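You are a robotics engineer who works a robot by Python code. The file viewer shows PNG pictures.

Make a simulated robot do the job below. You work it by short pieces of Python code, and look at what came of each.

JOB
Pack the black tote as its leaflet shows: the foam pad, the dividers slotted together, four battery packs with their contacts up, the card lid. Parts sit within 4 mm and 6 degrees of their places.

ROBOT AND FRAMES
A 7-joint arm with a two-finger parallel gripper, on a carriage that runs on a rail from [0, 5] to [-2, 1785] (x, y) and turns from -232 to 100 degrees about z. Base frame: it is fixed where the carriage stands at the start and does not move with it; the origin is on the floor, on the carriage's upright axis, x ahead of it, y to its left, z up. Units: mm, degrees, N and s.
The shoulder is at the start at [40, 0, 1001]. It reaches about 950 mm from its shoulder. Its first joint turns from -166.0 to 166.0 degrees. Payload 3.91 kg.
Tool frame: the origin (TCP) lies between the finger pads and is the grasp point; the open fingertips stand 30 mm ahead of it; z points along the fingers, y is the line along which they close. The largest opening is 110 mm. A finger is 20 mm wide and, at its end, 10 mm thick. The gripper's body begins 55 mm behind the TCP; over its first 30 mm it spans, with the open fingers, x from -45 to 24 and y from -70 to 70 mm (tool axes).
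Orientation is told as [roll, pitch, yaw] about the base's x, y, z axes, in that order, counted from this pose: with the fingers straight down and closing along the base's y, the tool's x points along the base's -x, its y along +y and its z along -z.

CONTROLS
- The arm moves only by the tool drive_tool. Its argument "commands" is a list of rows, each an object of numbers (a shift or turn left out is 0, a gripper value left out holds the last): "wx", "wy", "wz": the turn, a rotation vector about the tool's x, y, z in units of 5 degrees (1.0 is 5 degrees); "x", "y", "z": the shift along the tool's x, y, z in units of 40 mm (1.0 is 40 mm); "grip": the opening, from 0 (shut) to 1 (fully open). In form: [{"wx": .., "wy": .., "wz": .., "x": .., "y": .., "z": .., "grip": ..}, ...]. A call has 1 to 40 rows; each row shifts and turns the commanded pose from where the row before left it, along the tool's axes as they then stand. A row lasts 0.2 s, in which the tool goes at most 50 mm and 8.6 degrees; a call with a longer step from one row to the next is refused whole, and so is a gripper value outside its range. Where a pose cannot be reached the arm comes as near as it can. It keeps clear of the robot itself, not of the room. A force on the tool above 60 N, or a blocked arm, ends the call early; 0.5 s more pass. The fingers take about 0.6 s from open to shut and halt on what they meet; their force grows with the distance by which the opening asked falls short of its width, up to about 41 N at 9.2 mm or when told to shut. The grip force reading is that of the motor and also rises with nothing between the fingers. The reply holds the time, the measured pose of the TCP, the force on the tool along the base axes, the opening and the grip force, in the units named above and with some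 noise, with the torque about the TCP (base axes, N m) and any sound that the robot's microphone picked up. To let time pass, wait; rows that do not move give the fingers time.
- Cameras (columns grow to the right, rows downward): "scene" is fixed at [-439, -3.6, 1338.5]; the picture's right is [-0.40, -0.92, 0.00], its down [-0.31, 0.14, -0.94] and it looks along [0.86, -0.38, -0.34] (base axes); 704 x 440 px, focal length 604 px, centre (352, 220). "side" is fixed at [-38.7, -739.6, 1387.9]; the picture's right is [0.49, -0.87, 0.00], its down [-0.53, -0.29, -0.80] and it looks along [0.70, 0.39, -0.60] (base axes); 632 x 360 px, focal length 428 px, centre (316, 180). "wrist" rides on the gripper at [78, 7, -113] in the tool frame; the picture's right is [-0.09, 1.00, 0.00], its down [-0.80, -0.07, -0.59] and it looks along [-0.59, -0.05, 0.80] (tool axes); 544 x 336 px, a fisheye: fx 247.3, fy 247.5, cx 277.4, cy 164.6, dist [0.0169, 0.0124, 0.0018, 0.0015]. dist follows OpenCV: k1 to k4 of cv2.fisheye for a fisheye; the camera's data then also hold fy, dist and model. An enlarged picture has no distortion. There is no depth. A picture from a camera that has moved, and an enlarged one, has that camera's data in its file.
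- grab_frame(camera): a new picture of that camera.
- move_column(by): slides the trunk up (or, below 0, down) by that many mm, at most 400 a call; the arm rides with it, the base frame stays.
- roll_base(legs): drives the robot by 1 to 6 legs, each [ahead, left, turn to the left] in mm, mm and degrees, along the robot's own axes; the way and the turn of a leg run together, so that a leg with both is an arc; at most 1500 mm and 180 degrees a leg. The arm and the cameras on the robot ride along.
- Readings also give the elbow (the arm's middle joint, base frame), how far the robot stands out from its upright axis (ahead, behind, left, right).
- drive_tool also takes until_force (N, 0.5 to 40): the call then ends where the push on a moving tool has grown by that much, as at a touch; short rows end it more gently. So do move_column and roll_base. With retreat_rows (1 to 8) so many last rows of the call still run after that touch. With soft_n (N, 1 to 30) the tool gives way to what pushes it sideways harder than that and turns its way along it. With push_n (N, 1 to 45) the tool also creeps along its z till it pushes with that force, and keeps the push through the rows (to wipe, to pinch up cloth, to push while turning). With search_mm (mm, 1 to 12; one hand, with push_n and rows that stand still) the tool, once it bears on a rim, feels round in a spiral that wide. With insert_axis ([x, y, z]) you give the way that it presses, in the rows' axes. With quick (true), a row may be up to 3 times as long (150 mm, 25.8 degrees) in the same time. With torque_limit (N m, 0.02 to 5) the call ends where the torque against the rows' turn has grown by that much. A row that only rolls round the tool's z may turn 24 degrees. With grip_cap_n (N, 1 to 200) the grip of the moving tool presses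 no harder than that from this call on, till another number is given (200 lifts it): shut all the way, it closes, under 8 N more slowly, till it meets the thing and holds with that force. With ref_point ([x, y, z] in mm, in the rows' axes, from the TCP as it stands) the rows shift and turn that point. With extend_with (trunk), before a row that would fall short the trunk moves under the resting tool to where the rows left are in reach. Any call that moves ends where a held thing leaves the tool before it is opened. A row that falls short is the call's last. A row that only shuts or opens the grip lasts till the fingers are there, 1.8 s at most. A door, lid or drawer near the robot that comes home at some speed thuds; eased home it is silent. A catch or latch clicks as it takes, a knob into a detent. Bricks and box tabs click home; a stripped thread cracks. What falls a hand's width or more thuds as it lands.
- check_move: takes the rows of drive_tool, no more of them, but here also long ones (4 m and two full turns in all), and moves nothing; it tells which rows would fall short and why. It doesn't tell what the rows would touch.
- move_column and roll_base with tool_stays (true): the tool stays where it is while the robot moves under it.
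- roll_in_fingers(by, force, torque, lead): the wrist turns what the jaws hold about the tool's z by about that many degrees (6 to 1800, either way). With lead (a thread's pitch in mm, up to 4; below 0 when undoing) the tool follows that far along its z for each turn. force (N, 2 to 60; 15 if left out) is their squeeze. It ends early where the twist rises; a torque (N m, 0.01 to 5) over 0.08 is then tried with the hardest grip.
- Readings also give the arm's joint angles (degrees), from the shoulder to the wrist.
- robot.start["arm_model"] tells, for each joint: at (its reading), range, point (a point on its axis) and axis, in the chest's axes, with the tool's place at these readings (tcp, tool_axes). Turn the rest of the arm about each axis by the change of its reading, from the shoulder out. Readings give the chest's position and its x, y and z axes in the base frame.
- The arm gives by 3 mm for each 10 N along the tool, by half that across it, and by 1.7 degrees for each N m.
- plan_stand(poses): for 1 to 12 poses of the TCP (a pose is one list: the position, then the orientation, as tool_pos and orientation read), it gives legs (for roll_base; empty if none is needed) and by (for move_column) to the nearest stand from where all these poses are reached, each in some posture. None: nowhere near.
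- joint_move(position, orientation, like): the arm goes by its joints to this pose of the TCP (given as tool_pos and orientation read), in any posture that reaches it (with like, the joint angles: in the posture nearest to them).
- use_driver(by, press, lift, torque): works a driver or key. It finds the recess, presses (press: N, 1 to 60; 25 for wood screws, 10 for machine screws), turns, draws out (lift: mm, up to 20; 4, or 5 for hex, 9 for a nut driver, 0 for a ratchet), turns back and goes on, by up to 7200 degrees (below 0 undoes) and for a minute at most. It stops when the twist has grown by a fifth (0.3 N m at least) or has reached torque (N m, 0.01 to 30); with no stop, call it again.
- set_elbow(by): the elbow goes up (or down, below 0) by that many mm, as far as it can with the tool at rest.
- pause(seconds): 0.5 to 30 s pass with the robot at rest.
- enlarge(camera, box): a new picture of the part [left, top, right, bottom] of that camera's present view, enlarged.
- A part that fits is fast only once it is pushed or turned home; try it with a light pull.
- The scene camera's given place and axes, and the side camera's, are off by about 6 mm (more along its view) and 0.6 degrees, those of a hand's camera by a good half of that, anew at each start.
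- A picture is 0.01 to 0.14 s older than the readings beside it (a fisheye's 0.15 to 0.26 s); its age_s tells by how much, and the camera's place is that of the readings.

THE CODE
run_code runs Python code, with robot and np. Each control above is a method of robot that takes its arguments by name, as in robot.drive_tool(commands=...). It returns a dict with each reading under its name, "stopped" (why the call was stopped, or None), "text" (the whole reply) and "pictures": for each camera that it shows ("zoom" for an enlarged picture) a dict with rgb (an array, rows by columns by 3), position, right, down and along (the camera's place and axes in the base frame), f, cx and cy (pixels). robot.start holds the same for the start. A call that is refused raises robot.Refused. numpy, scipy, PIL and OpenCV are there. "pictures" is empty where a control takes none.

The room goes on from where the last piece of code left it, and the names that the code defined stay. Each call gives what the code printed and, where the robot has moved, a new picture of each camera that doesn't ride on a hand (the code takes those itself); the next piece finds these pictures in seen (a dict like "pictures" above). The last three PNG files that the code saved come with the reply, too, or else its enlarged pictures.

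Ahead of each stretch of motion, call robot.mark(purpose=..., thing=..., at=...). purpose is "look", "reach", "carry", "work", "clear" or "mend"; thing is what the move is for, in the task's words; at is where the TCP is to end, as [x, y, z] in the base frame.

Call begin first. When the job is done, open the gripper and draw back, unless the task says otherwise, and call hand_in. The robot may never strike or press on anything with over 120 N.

Request:
begin()

```text
The code runs in /workdir/runs/start0.
time_s: 0.0
tool_pos: [318.6, -267.5, 1147.7]
orientation: [-0.1, 0.0, 0.0]
wrist_force: [0.1, -0.3, -0.2]
moment: [0.02, 0.04, 0.0]
gripper_width: 110.0
grasp_force: 0.0
joint angles: [31.9, -1.9, -11.7, 102.4, -0.4, 79.4, -43.5]
elbow: [54.7, -18.7, 1382.6]
trunk travel left (down, up): [-446.0, 144.0]
robot x, y, heading: [3.0, 4.5, -0.2]
stands out: [373.0, 209.0, 1995.0, 338.0]
chest position: [0.5, -0.1, 1001.7]
chest axes: [[1.0, 0.0, 0.0], [0.0, 1.0, 0.0], [0.0, 0.0, 1.0]]
at 0 s; pictures: scene, side
```

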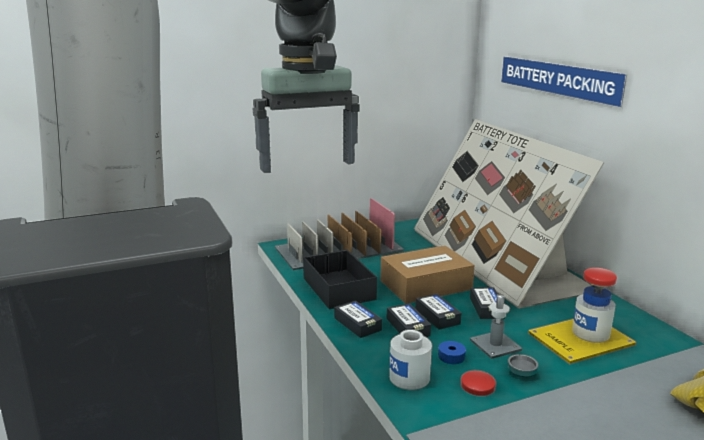

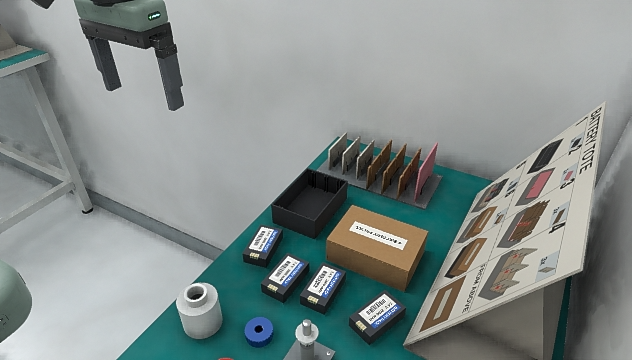

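```python
from PIL import Image
import cv2
print(robot.start.keys())
print(robot.start['arm_model'])
def sv(p,name,scale=1):
    im=Image.fromarray(np.asarray(p['rgb']).astype(np.uint8))
    if scale!=1: im=im.resize((int(im.width*scale),int(im.height*scale)),Image.LANCZOS)
    im.save(name)
r=robot.enlarge(camera='scene',box=[410,110,610,310]); z1=r['pictures']['zoom']; sv(z1,'a.png'); print(r['text']); print({k:v for k,v in z1.items() if k!='rgb'}, z1['rgb'].shape)
r=robot.enlarge(camera='scene',box=[265,185,425,315]); z2=r['pictures']['zoom']; sv(z2,'b.png')
r=robot.grab_frame(camera='wrist'); w0=r['pictures']['wrist']; sv(w0,'c.png',2); print({k:v for k,v in w0.items() if k!='rgb'})
```

```text
dict_keys(['stopped', 'text', 'time_s', 'tool_pos', 'orientation', 'wrist_force', 'moment', 'gripper_width', 'grasp_force', 'joint angles', 'elbow', 'trunk travel left (down, up)', 'robot x, y, heading', 'stands out', 'chest position', 'chest axes', 'pictures', 'arm_model'])
{'at': [31.92, -1.88, -11.7, 102.41, -0.39, 79.44, -43.54], 'range': [[-164.0, 164.0], [-84.0, 118.0], [-147.0, 147.0], [2.0, 147.0], [-164.0, 164.0], [-115.0, 115.0], [-172.0, 172.0]], 'point': [[40.0, 0.0, -160.0], [40.0, 0.0, 0.0], [36.8, 2.0, 113.9], [56.7, -19.5, 381.0], [143.7, -102.4, 397.0], [318.1, -268.2, 352.2], [318.1, -268.2, 282.2]], 'axis': [[0.0, 0.0, -1.0], [0.5287, 0.8488, 0.0], [-0.0279, 0.0174, 0.9995], [0.6897, 0.7241, 0.0067], [0.7127, -0.6771, -0.1833], [0.6888, 0.7249, 0.0], [-0.0001, 0.0, -1.0]], 'slides': [False, False, False, False, False, False, False], 'tcp': [318.1, -268.2, 147.2], 'tool_axes': [[-1.0, 0.0, 0.0001], [0.0, 1.0, 0.0], [-0.0001, 0.0, -1.0]]}
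2.20 times; it has an f, cx and cy of its own
{'position': array([-439. ,   -3.6, 1338.5]), 'right': array([-0.3993, -0.9168,  0.    ]), 'down': array([-0.3132,  0.1364, -0.9398]), 'along': array([ 0.8616, -0.3753, -0.3417]), 'f': 1329.8, 'cx': 4.4, 'cy': 242.0, 'age_s': 0.046} (440, 704, 3)
{'position': array([ 239.9, -260.6, 1261. ]), 'right': array([ 8.93e-02,  9.96e-01, -7.00e-04]), 'down': array([ 0.8006, -0.0714,  0.5948]), 'along': array([ 0.5924, -0.0536, -0.8039]), 'f': 247.3, 'cx': 277.4, 'cy': 164.6, 'fy': 247.5, 'dist': array([0.0169, 0.0124, 0.0018, 0.0015]), 'model': 'fisheye', 'age_s': 0.212}
at 0 s; pictures: a.png, b.png, c.png
```

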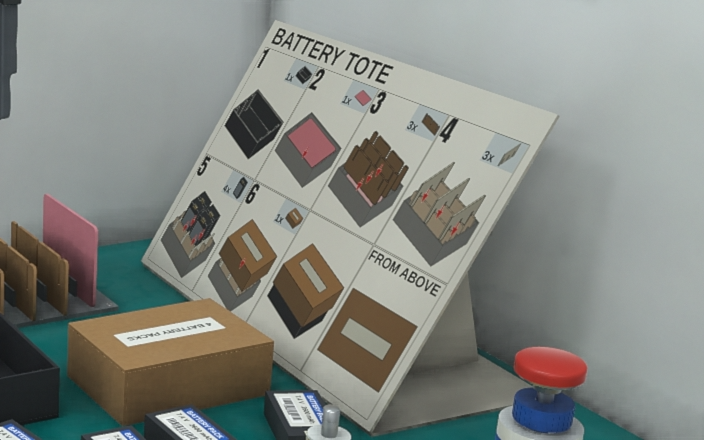

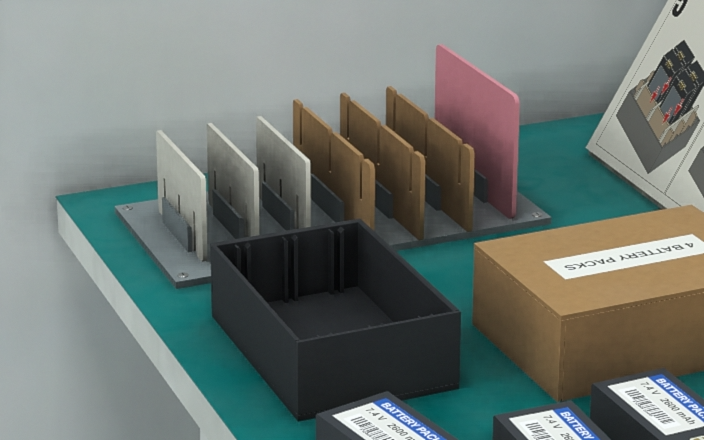

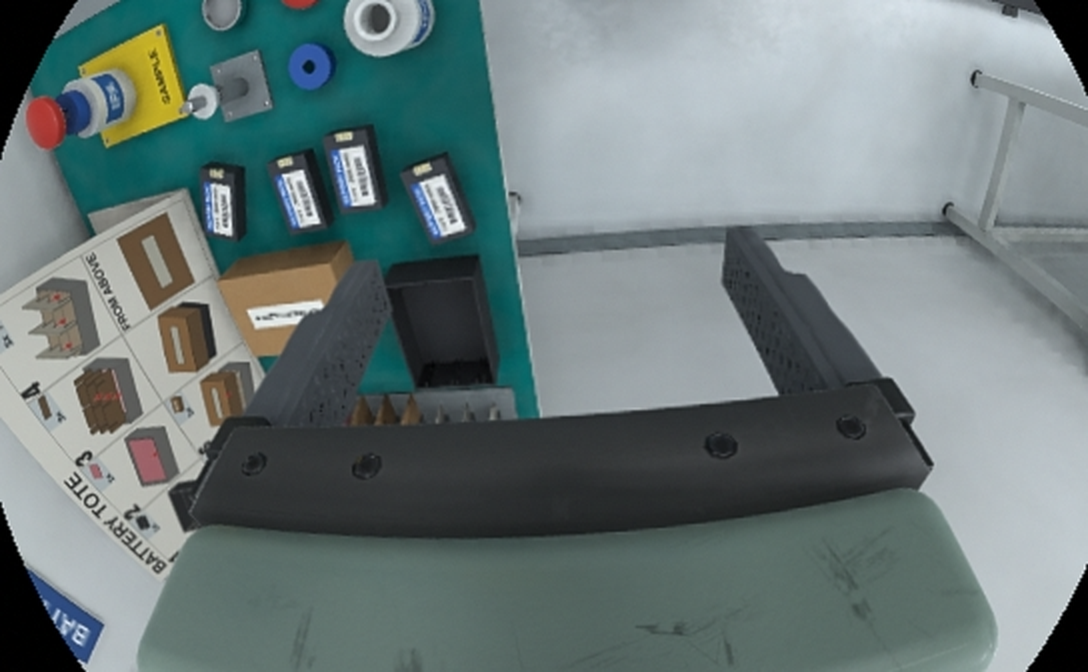

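```python
def zoom(cam,box,name=None,scale=1):
    r=robot.enlarge(camera=cam,box=box); z=r['pictures']['zoom']
    if name: sv(z,name,scale)
    return z
z=zoom('scene',[440,130,530,200],'a.png',1.5)
z=zoom('scene',[490,155,600,235],'b.png',1.5)
z=zoom('scene',[412,180,522,265],'c.png',1.5)
```

```text
at 0 s; pictures: a.png, b.png, c.png
```

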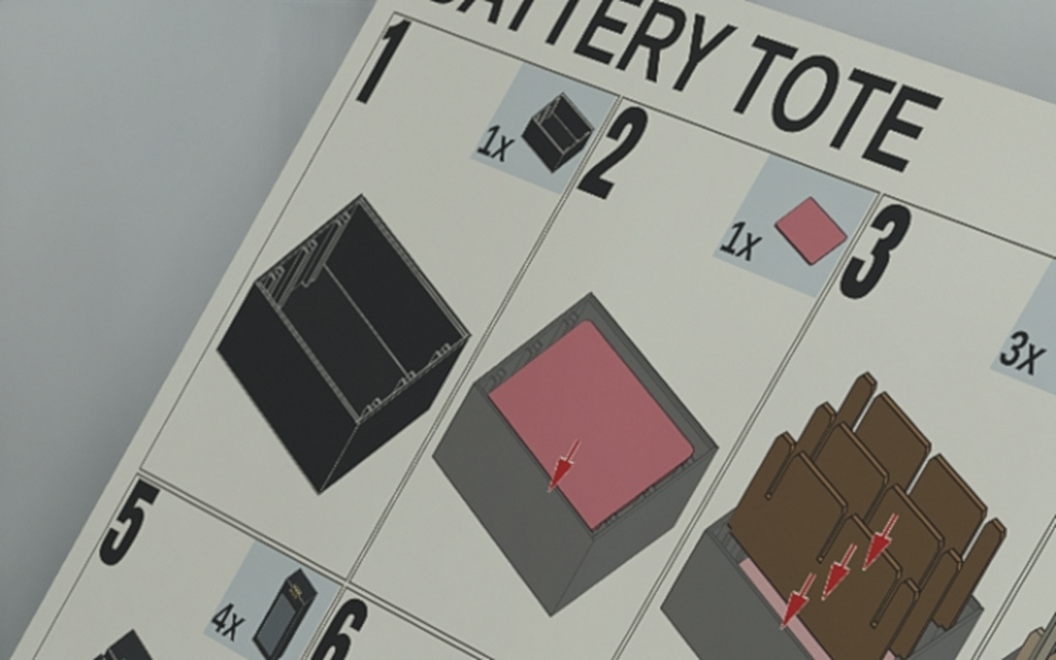

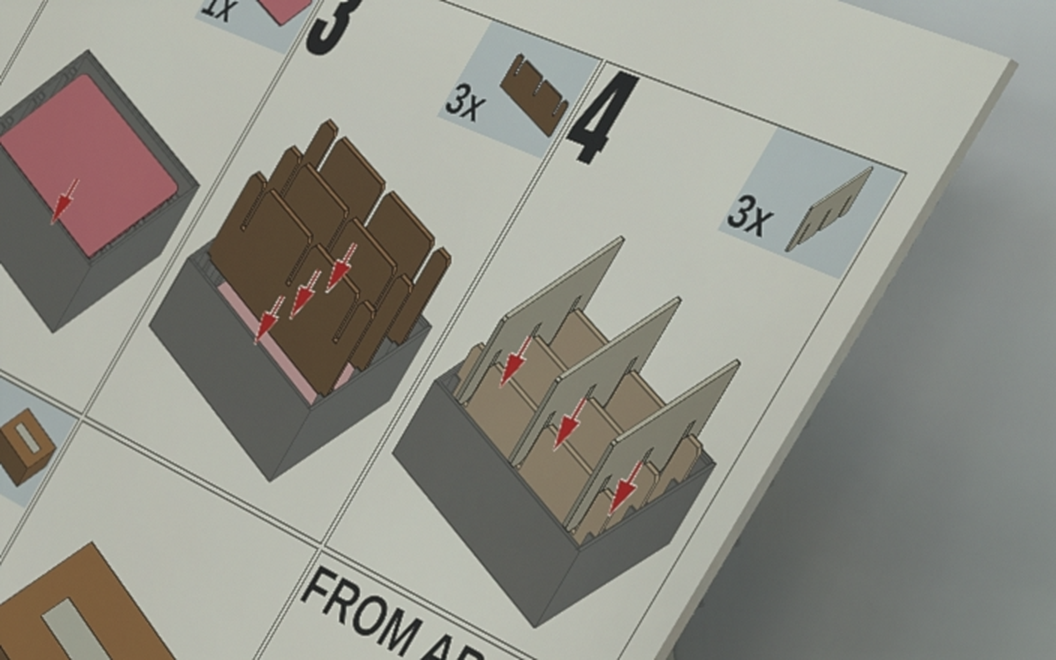

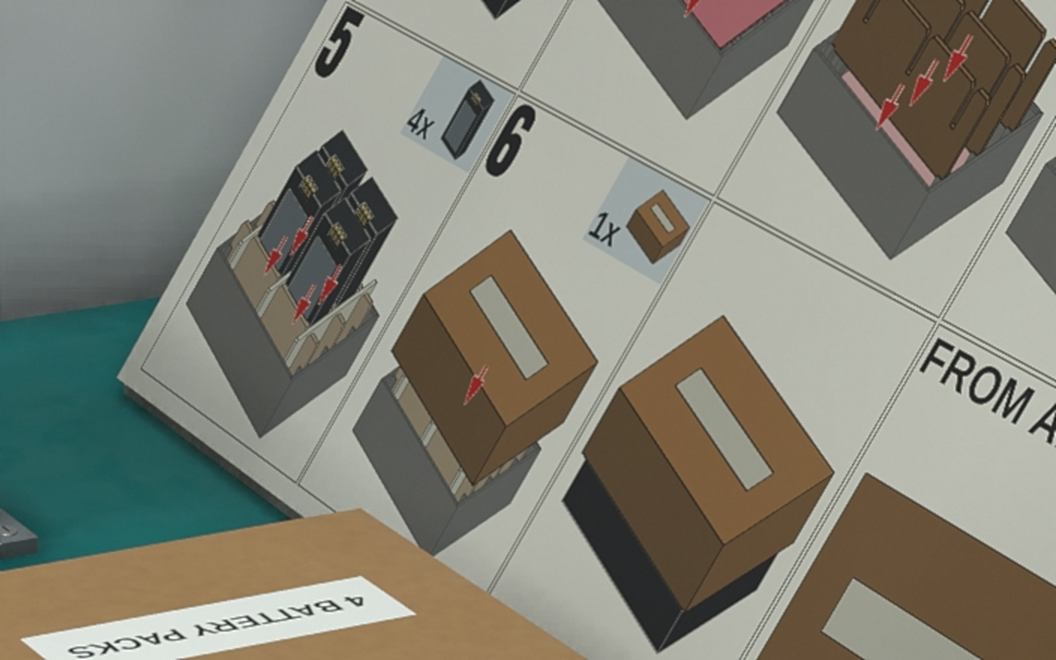

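```python
z=zoom('wrist',[0,125,100,225],'a.png',1.5)
z=zoom('side',[470,170,590,310],'b.png',1.5)
z=zoom('wrist',[55,100,145,230],'c.png',1.5)
```

```text
at 0 s; pictures: a.png, b.png, c.png
```

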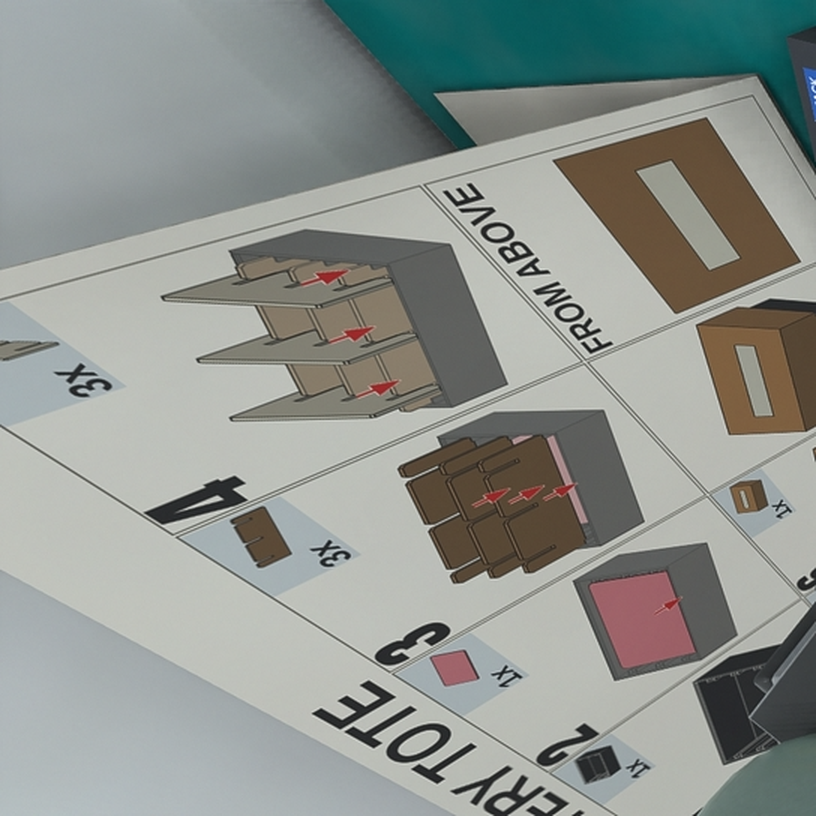

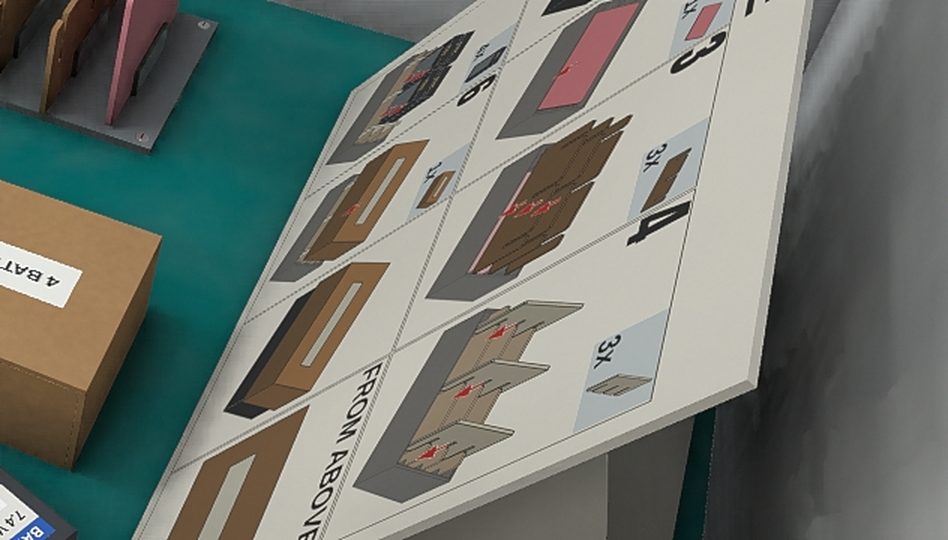

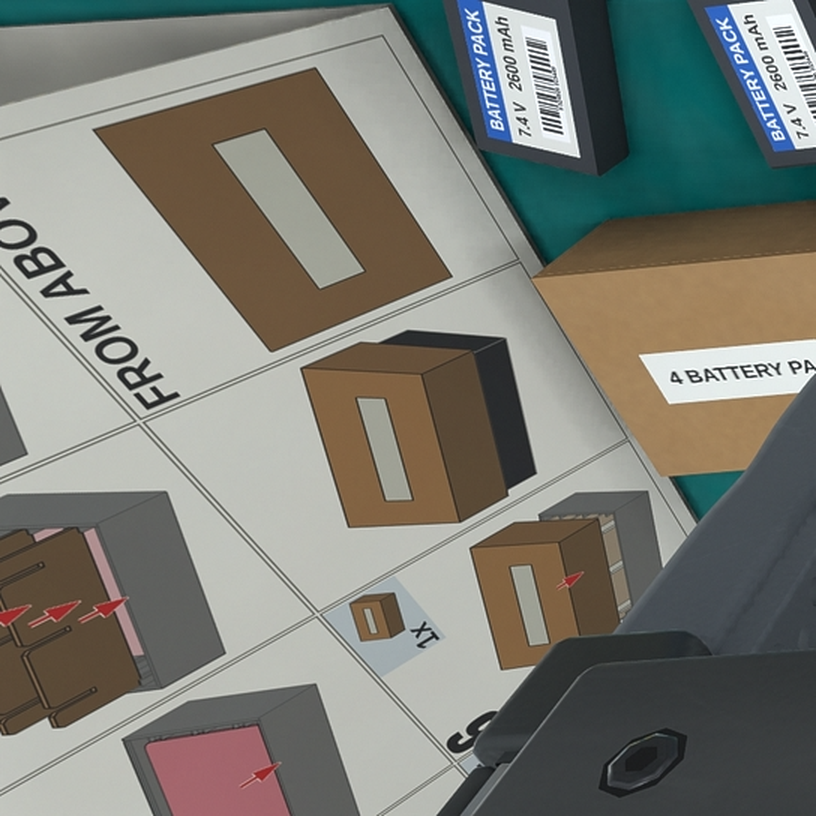

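```python
z=zoom('scene',[420,182,475,240],'a.png',2)
zs1=zoom('side',[265,125,375,245],'b.png',2)
zs2=zoom('side',[315,125,450,215],'c.png',2)
```

```text
at 0 s; pictures: a.png, b.png, c.png
```

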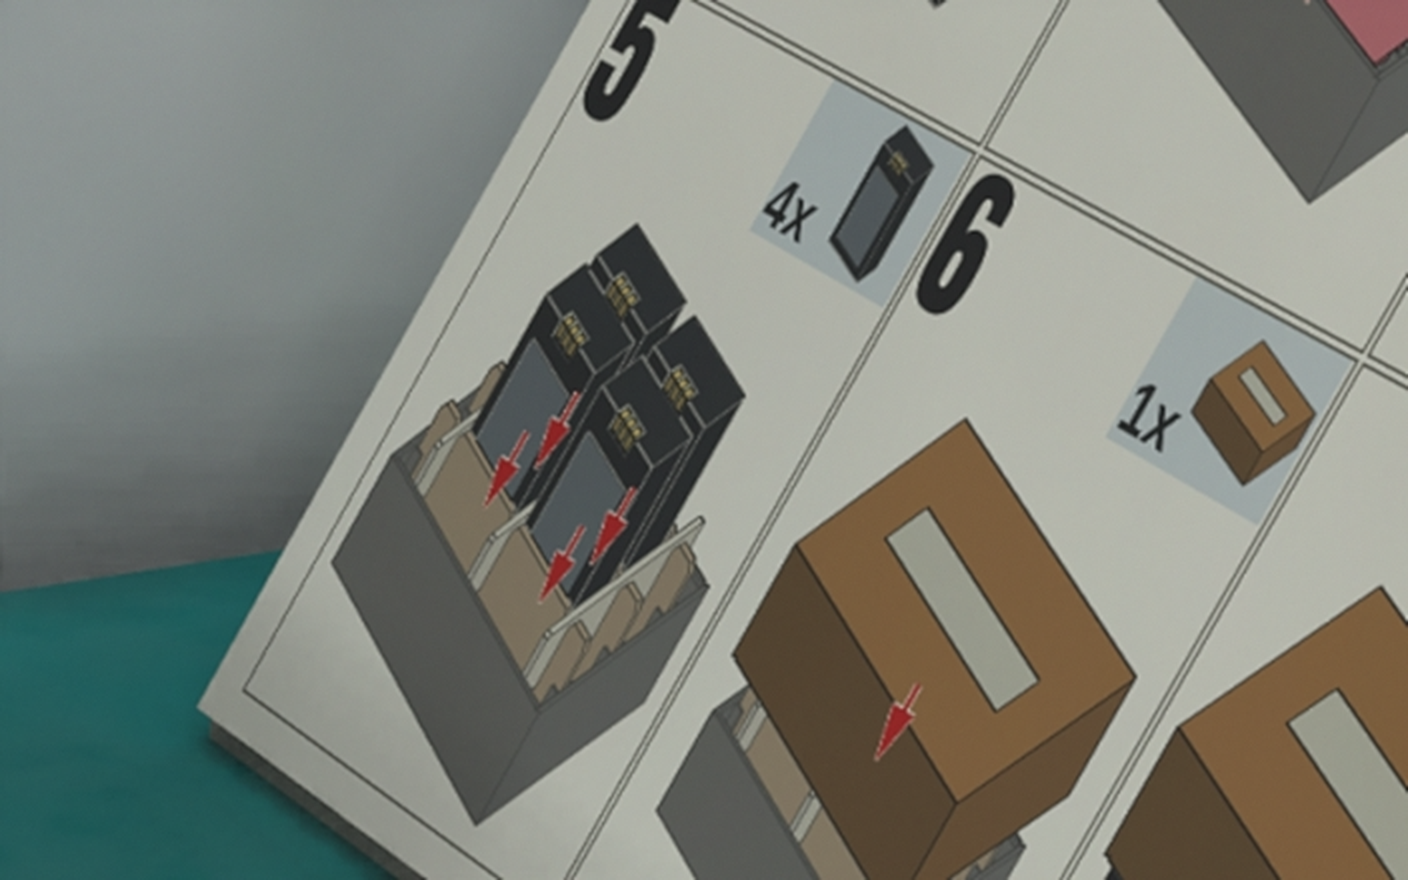

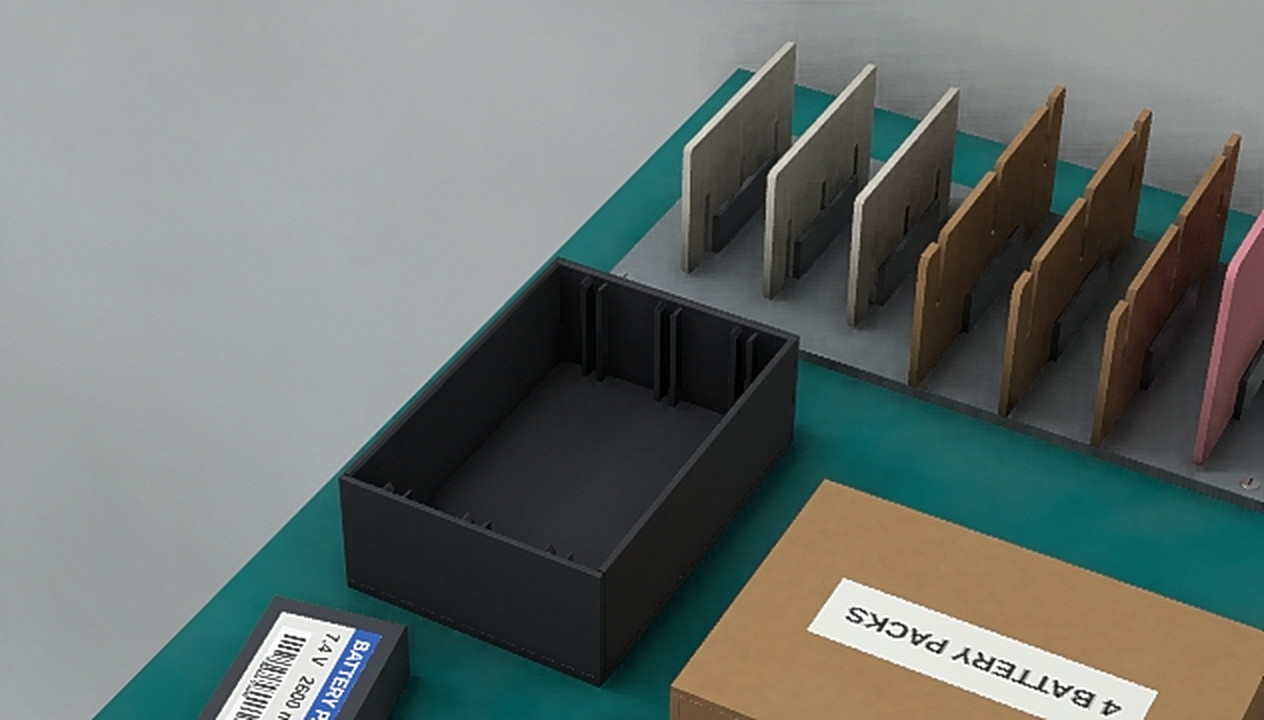

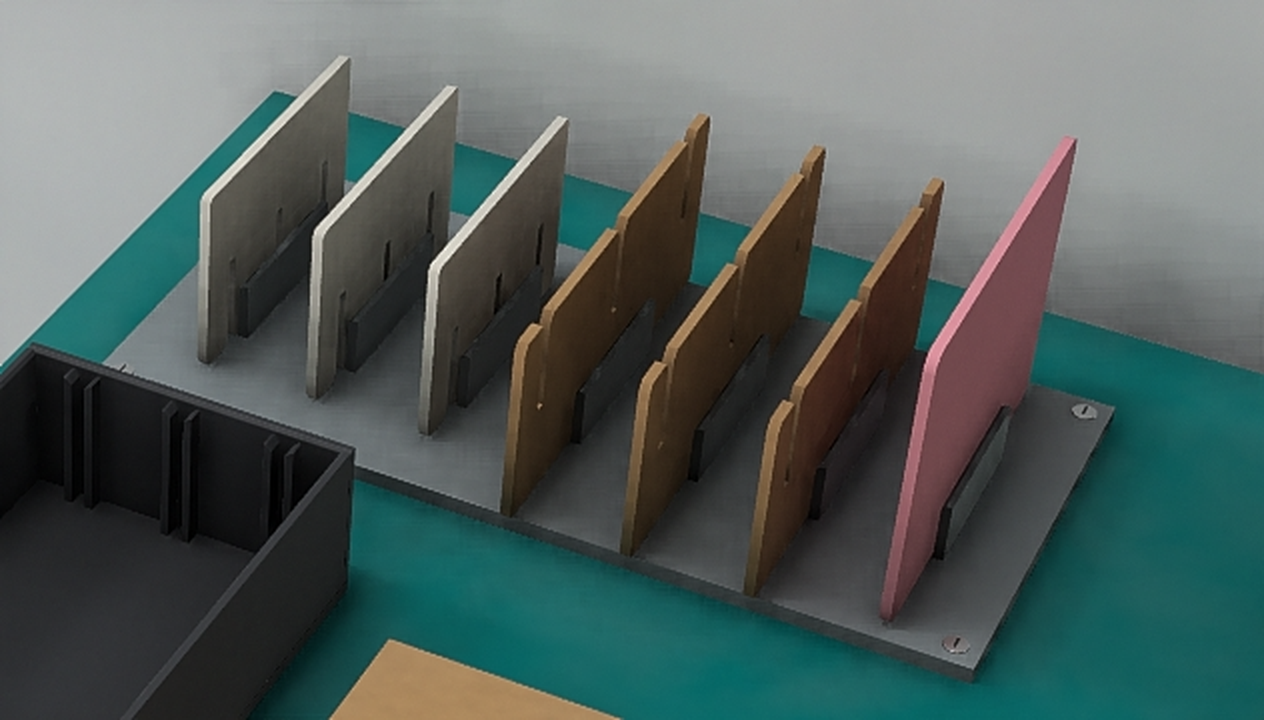

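```python
zc1=zoom('scene',[270,190,410,315],'a.png',2)
zc2=zoom('scene',[325,235,510,345],'b.png',2)
zs3=zoom('side',[235,195,440,350],'c.png',2)
```

```text
at 0 s; pictures: a.png, b.png, c.png
```

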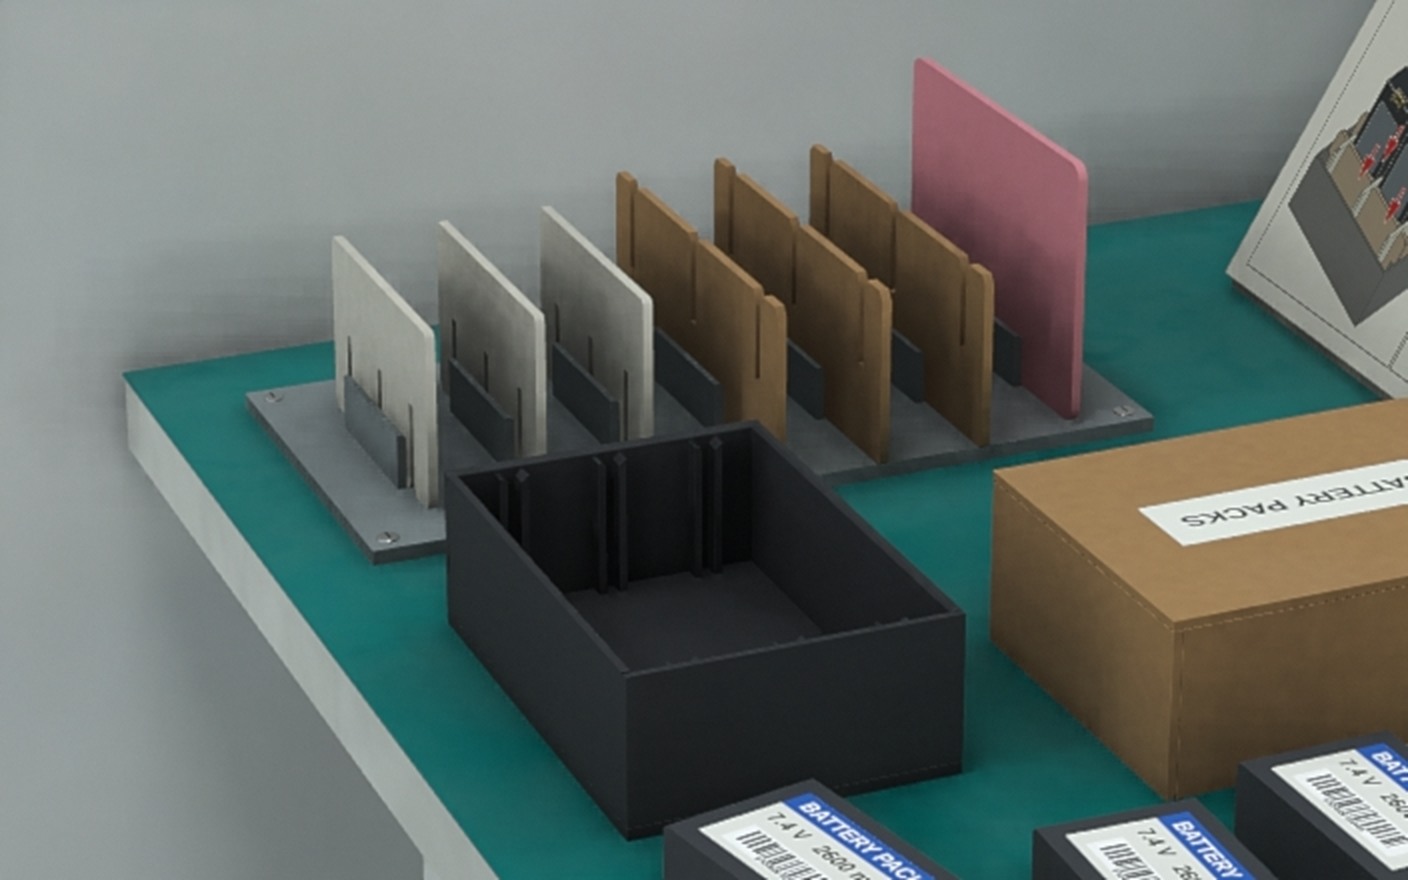

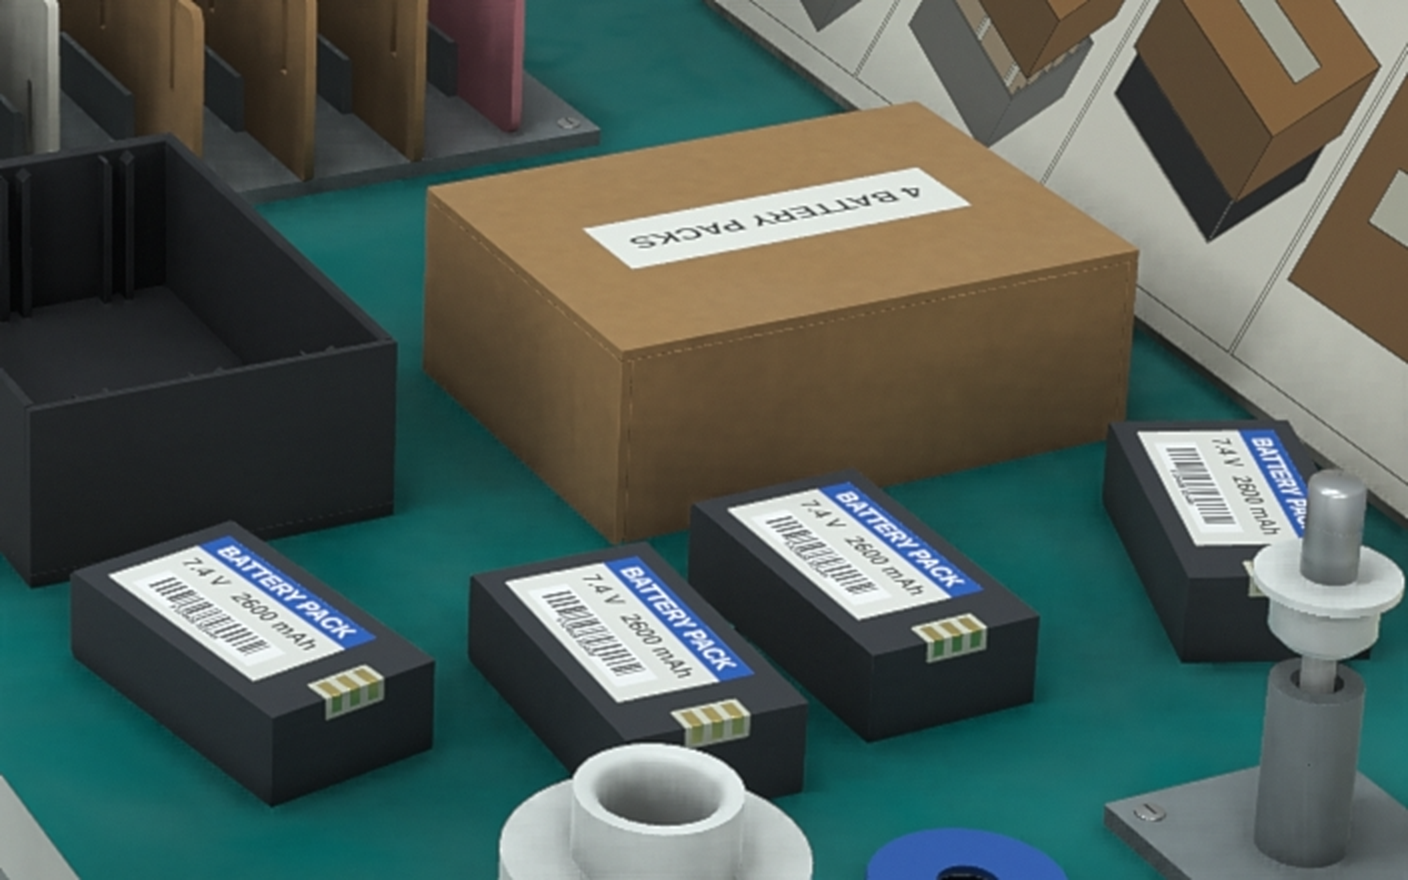

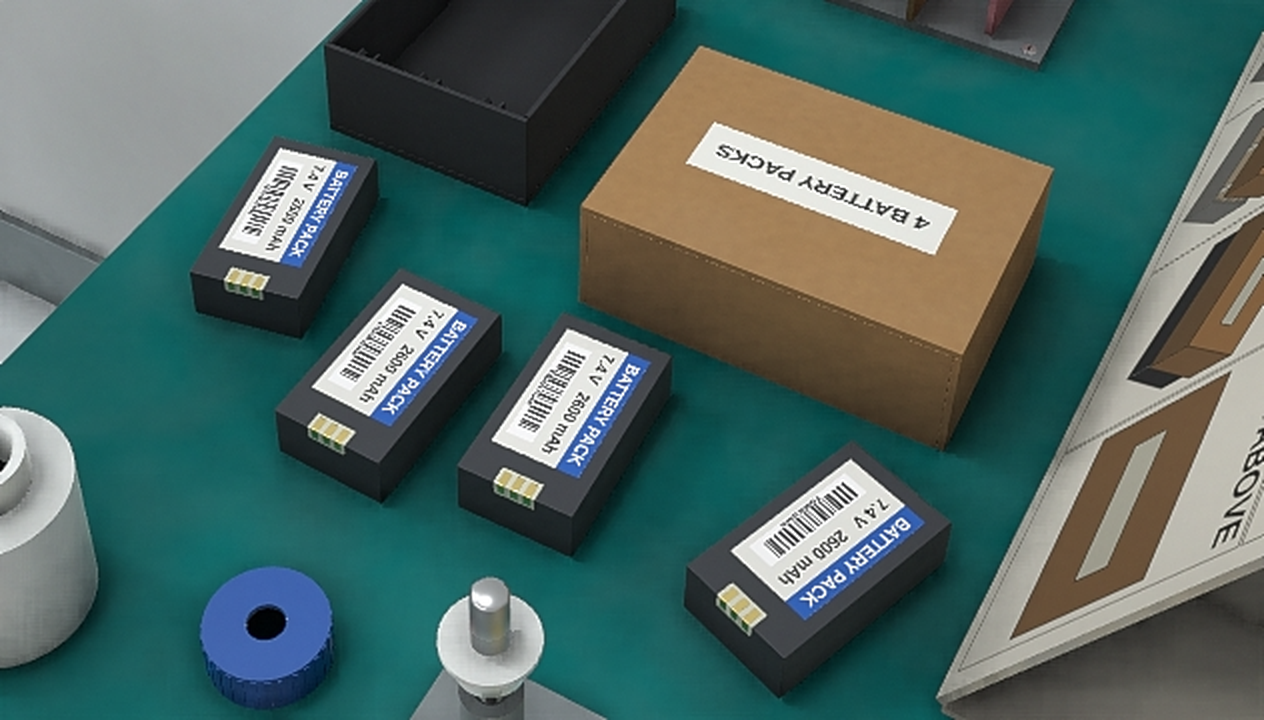

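```python
zw1=zoom('wrist',[165,115,270,220],'a.png',2)
zw2=zoom('wrist',[90,50,250,135],'b.png',2)
print({k:v for k,v in zw1.items() if k!='rgb'}, zw1['rgb'].shape)
print({k:v for k,v in zw2.items() if k!='rgb'}, zw2['rgb'].shape)
```

```text
{'position': array([ 239.9, -260.6, 1261. ]), 'right': array([ 8.93e-02,  9.96e-01, -7.00e-04]), 'down': array([ 0.8006, -0.0714,  0.5948]), 'along': array([ 0.5924, -0.0536, -0.8039]), 'f': 1170.4, 'cx': 578.7, 'cy': 256.4, 'age_s': 0.212} (544, 544, 3)
{'position': array([ 239.9, -260.6, 1261. ]), 'right': array([ 8.93e-02,  9.96e-01, -7.00e-04]), 'down': array([ 0.8006, -0.0714,  0.5948]), 'along': array([ 0.5924, -0.0536, -0.8039]), 'f': 605.3, 'cx': 611.5, 'cy': 495.1, 'age_s': 0.212} (544, 544, 3)
at 0 s; pictures: a.png, b.png
```

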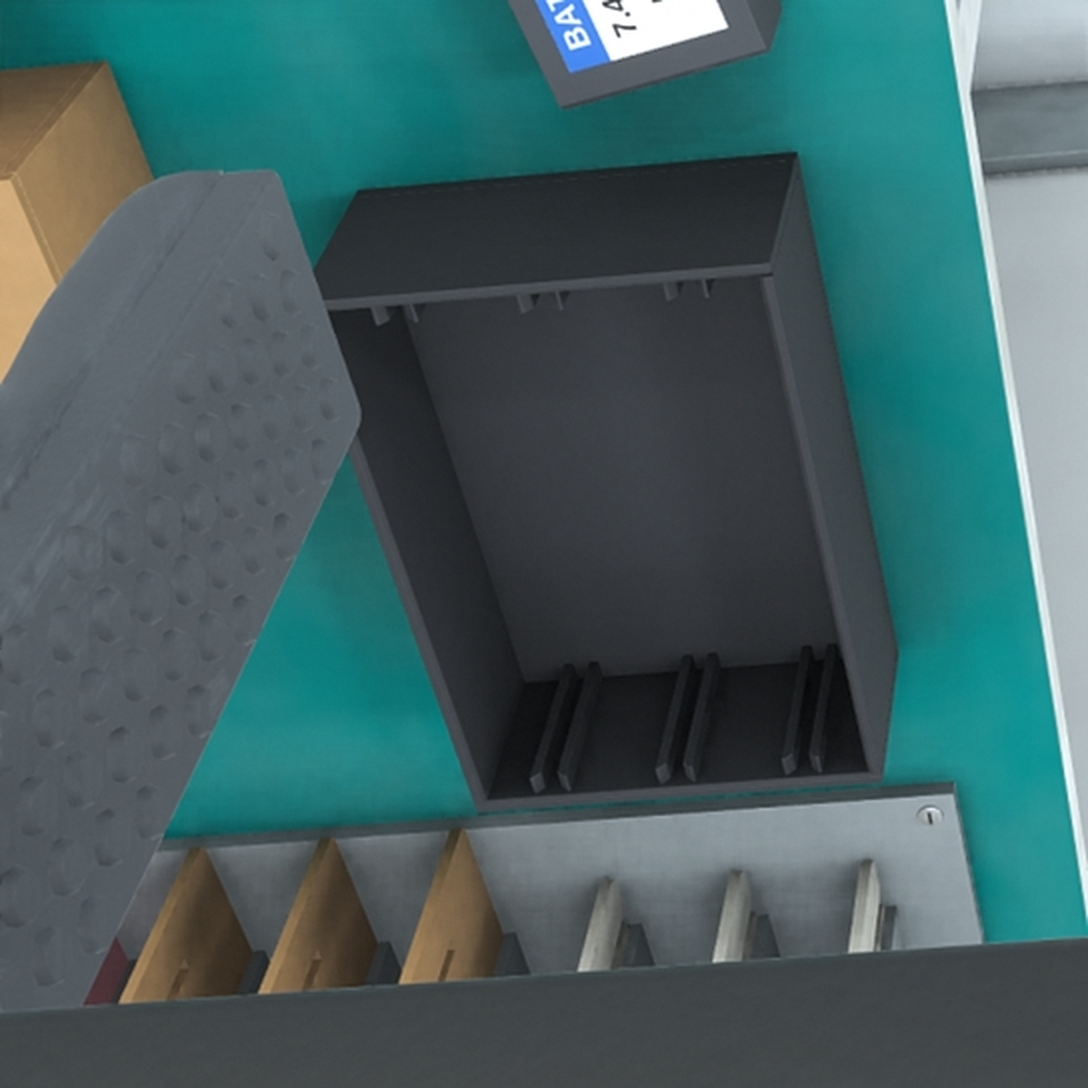

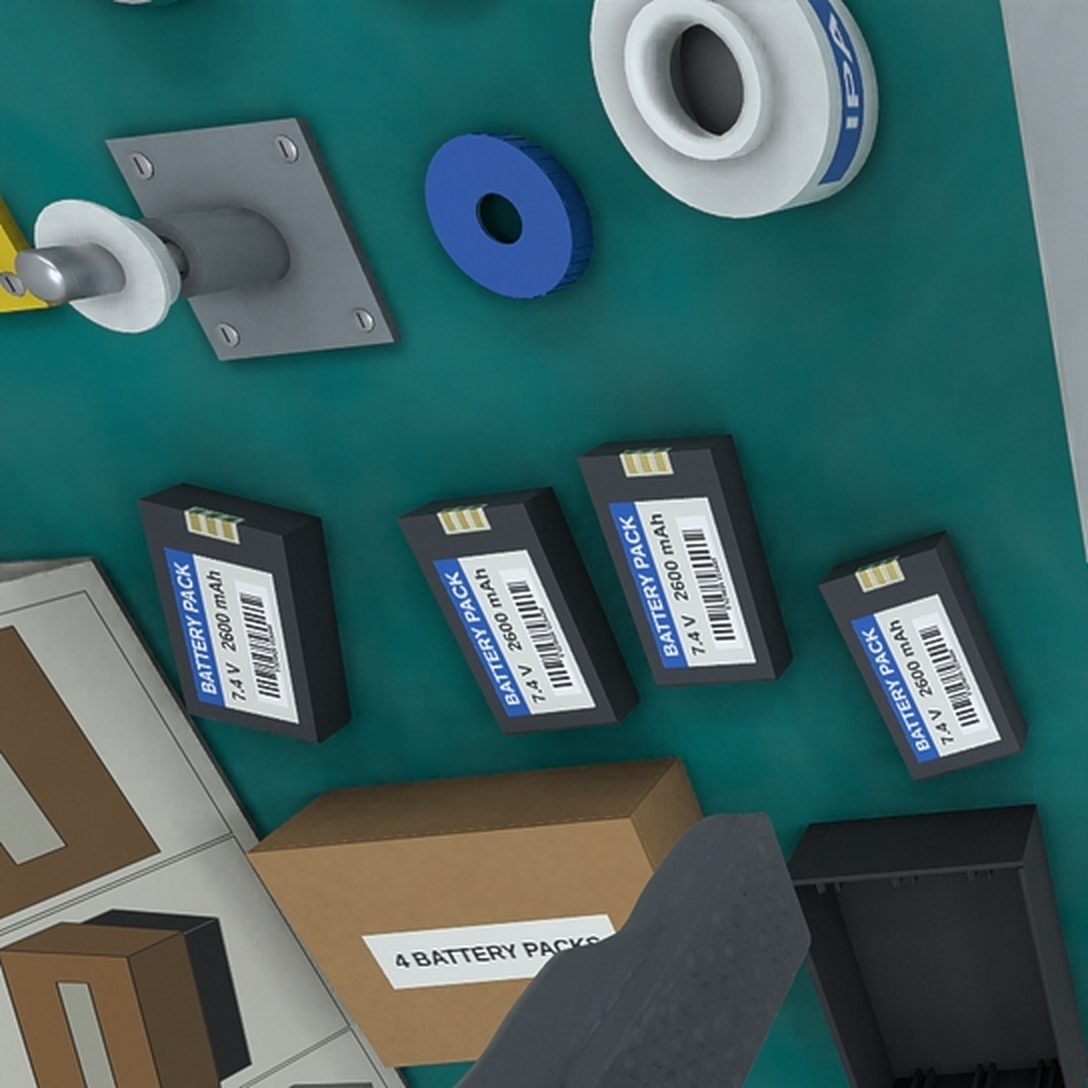

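```python
from scipy.spatial.transform import Rotation as Rot
from scipy.optimize import least_squares
np.set_printoptions(precision=2,suppress=True,linewidth=150)
def ray(p,u,v,s=2):
    u=(u+0.5)/s-0.5*0; v=(v+0.5)/s-0.5*0
    d=np.array(p['along'])+np.array(p['right'])*(u-p['cx'])/p['f']+np.array(p['down'])*(v-p['cy'])/p['f']
    return np.array(p['position'],float),d/np.linalg.norm(d)
def proj(p,X,s=2):
    d=np.asarray(X,float)-p['position']
    z=d@p['along']
    return np.stack([(d@p['right']/z*p['f']+p['cx'])*s-0.5,(d@p['down']/z*p['f']+p['cy'])*s-0.5],-1)
def tri(obs):
    A=np.zeros((3,3));b=np.zeros(3)
    rs=[ray(*o) for o in obs]
    for o,d in rs:
        M=np.eye(3)-np.outer(d,d);A+=M;b+=M@o
    X=np.linalg.solve(A,b)
    return X,[round(float(np.linalg.norm(np.cross(X-o,d))),1) for o,d in rs]
def onz(p,u,v,z,s=2):
    o,d=ray(p,u,v,s); return o+d*(z-o[2])/d[2]
P={
'tA':[(zc1,625,675),(zs1,340,477),(zw1,773,274)],
'tB':[(zc1,964,613),(zs1,605,574)],
'tC':[(zc1,756,421),(zs1,799,337),(zw1,479,811)],
'tD':[(zc1,446,473),(zs1,559,258),(zw1,884,781)],
'tA0':[(zc1,628,838),(zs1,348,585),(zw1,797,153)],
'tB0':[(zc1,961,771),(zs1,601,685),(zw1,358,191)],
'tD0':[(zc1,449,624),(zw1,898,655)],
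'lA':[(zc2,623,353),(zs3,581,205),(zw2,632,817)],
'lB':[(zc2,1138,252),(zs3,960,354),(zw2,248,853)],
'lC':[(zc2,916,101),(zs3,1053,170)],
'lD':[(zc2,428,187),(zs3,700,46)],
'lA0':[(zc2,619,543),(zs3,580,301),(zw2,680,758)],
'scr1':[(zc1,387,538),(zw1,930,815)],
'scr2':[(zc1,1123,411),(zs2,956,644)],
'b1A':[(zc2,273,717),(zs3,191,272),(zw2,933,548)],
'b1B':[(zc2,434,661),(zs3,299,299),(zw2,819,585)],
'b1C':[(zc2,231,520),(zs3,378,159),(zw2,916,780)],
'b1D':[(zc2,71,571),(zs3,276,137),(zw2,1021,750)],
'b2B':[(zc2,808,702),(zs3,380,462),(zw2,579,457)],
'b2C':[(zc2,644,539),(zs3,501,314),(zw2,659,686)],
'b2D':[(zc2,470,576),(zs3,401,268),(zw2,779,680)],
'b3A':[(zc2,870,654),(zs3,458,466),(zw2,527,503)],
'b3B':[(zc2,1039,615),(zs3,574,516),(zw2,398,518)],
'b3C':[(zc2,857,470),(zs3,672,355),(zw2,505,733)],
'b3D':[(zc2,691,505),(zs3,565,314),(zw2,619,722)],
'b4A':[(zc2,1185,577),(zs3,686,567),(zw2,286,536)],
'b4D':[(zc2,1109,423),(zs3,853,442),(zw2,319,742)],
'b4C':[(zc2,1287,420),(zs3,951,521),(zw2,190,713)],
'b4B':[(zs3,783,659),(zw2,139,499)],
'tabl':[(zc1,123,373),(zs2,273,91)],
}
for k,o in P.items(): print(k,*tri(o))
```

```text
tA [ 472.26 -358.03  854.51] [3.8, 4.3, 1.4]
tB [ 473.64 -453.9   853.04] [3.5, 3.5]
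tC [ 611.56 -454.5   854.67] [4.2, 4.8, 2.1]
tD [ 611.95 -358.37  854.1 ] [4.1, 4.4, 0.8]
tA0 [ 470.42 -358.3   808.49] [4.4, 3.8, 1.3]
tB0 [ 470.74 -454.46  808.45] [4.5, 3.8, 2.1]
tD0 [ 610.62 -357.25  811.34] [2.0, 2.0]
lA [ 435.71 -497.47  859.57] [3.7, 3.4, 1.9]
lB [ 436.   -645.53  860.44] [4.1, 4.3, 3.6]
lC [ 542.27 -644.81  858.24] [4.5, 4.5]
lD [ 541.39 -496.26  859.1 ] [4.1, 4.1]
lA0 [ 435.85 -498.27  808.16] [3.7, 4.0, 2.2]
scr1 [ 659.95 -355.66  817.92] [2.3, 2.3]
scr2 [ 664.15 -603.59  811.39] [4.9, 4.9]
b1A [ 358.1  -370.97  829.97] [4.3, 3.2, 1.9]
b1B [ 367.13 -414.34  829.54] [4.2, 3.3, 1.9]
b1C [ 445.45 -399.1   829.48] [4.2, 3.5, 1.2]
b1D [ 436.52 -355.26  829.44] [4.7, 3.8, 1.5]
b2B [ 318.18 -481.48  830.13] [4.2, 3.1, 2.0]
b2C [ 397.89 -484.24  830.16] [4.4, 4.0, 1.9]
b2D [ 399.81 -439.36  829.29] [4.0, 3.6, 1.9]
b3A [ 330.78 -505.28  829.76] [4.6, 3.8, 2.0]
b3B [ 331.38 -550.32  830.32] [4.6, 3.4, 2.7]
b3C [ 410.4  -549.04  830.27] [3.6, 3.4, 2.4]
b3D [ 410.71 -504.55  829.  ] [4.7, 4.2, 2.5]
b4A [ 333.07 -591.52  830.09] [5.0, 4.5, 3.1]
b4D [ 407.28 -620.6   830.1 ] [4.8, 4.6, 3.4]
b4C [ 391.4  -661.83  830.79] [4.5, 4.0, 3.6]
b4B [ 314.73 -635.46  831.3 ] [2.8, 2.8]
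tabl [ 830.02 -321.44  807.66] [5.4, 5.4]
at 0 s; pictures: none, as the robot has not moved
```

```python
gc0=zoom('scene',[240,40,375,180],'a.png',2)
gs0=zoom('side',[65,0,200,118],'b.png',2)
gw0=zoom('wrist',[140,90,420,230],'c.png',2)
print({k:v for k,v in gw0.items() if k!='rgb'})
for i in range(4):
    r=robot.grab_frame(camera='wrist'); print(r.keys(), r['pictures']['wrist']['position'], r['text'])
```

```text
{'position': array([ 239.9, -260.6, 1261. ]), 'right': array([ 0.09,  1.  , -0.  ]), 'down': array([ 0.8 , -0.07,  0.59]), 'along': array([ 0.59, -0.05, -0.8 ]), 'f': 417.7, 'cx': 265.6, 'cy': 281.3, 'age_s': 0.212}
dict_keys(['stopped', 'text', 'taken', 'pictures']) [ 239.9 -260.6 1261. ] taken
dict_keys(['stopped', 'text', 'taken', 'pictures']) [ 239.9 -260.6 1261. ] taken
dict_keys(['stopped', 'text', 'taken', 'pictures']) [ 239.9 -260.6 1261. ] taken
dict_keys(['stopped', 'text', 'taken', 'pictures']) [ 239.9 -260.6 1261. ] taken
at 0 s; pictures: a.png, b.png, c.png
```

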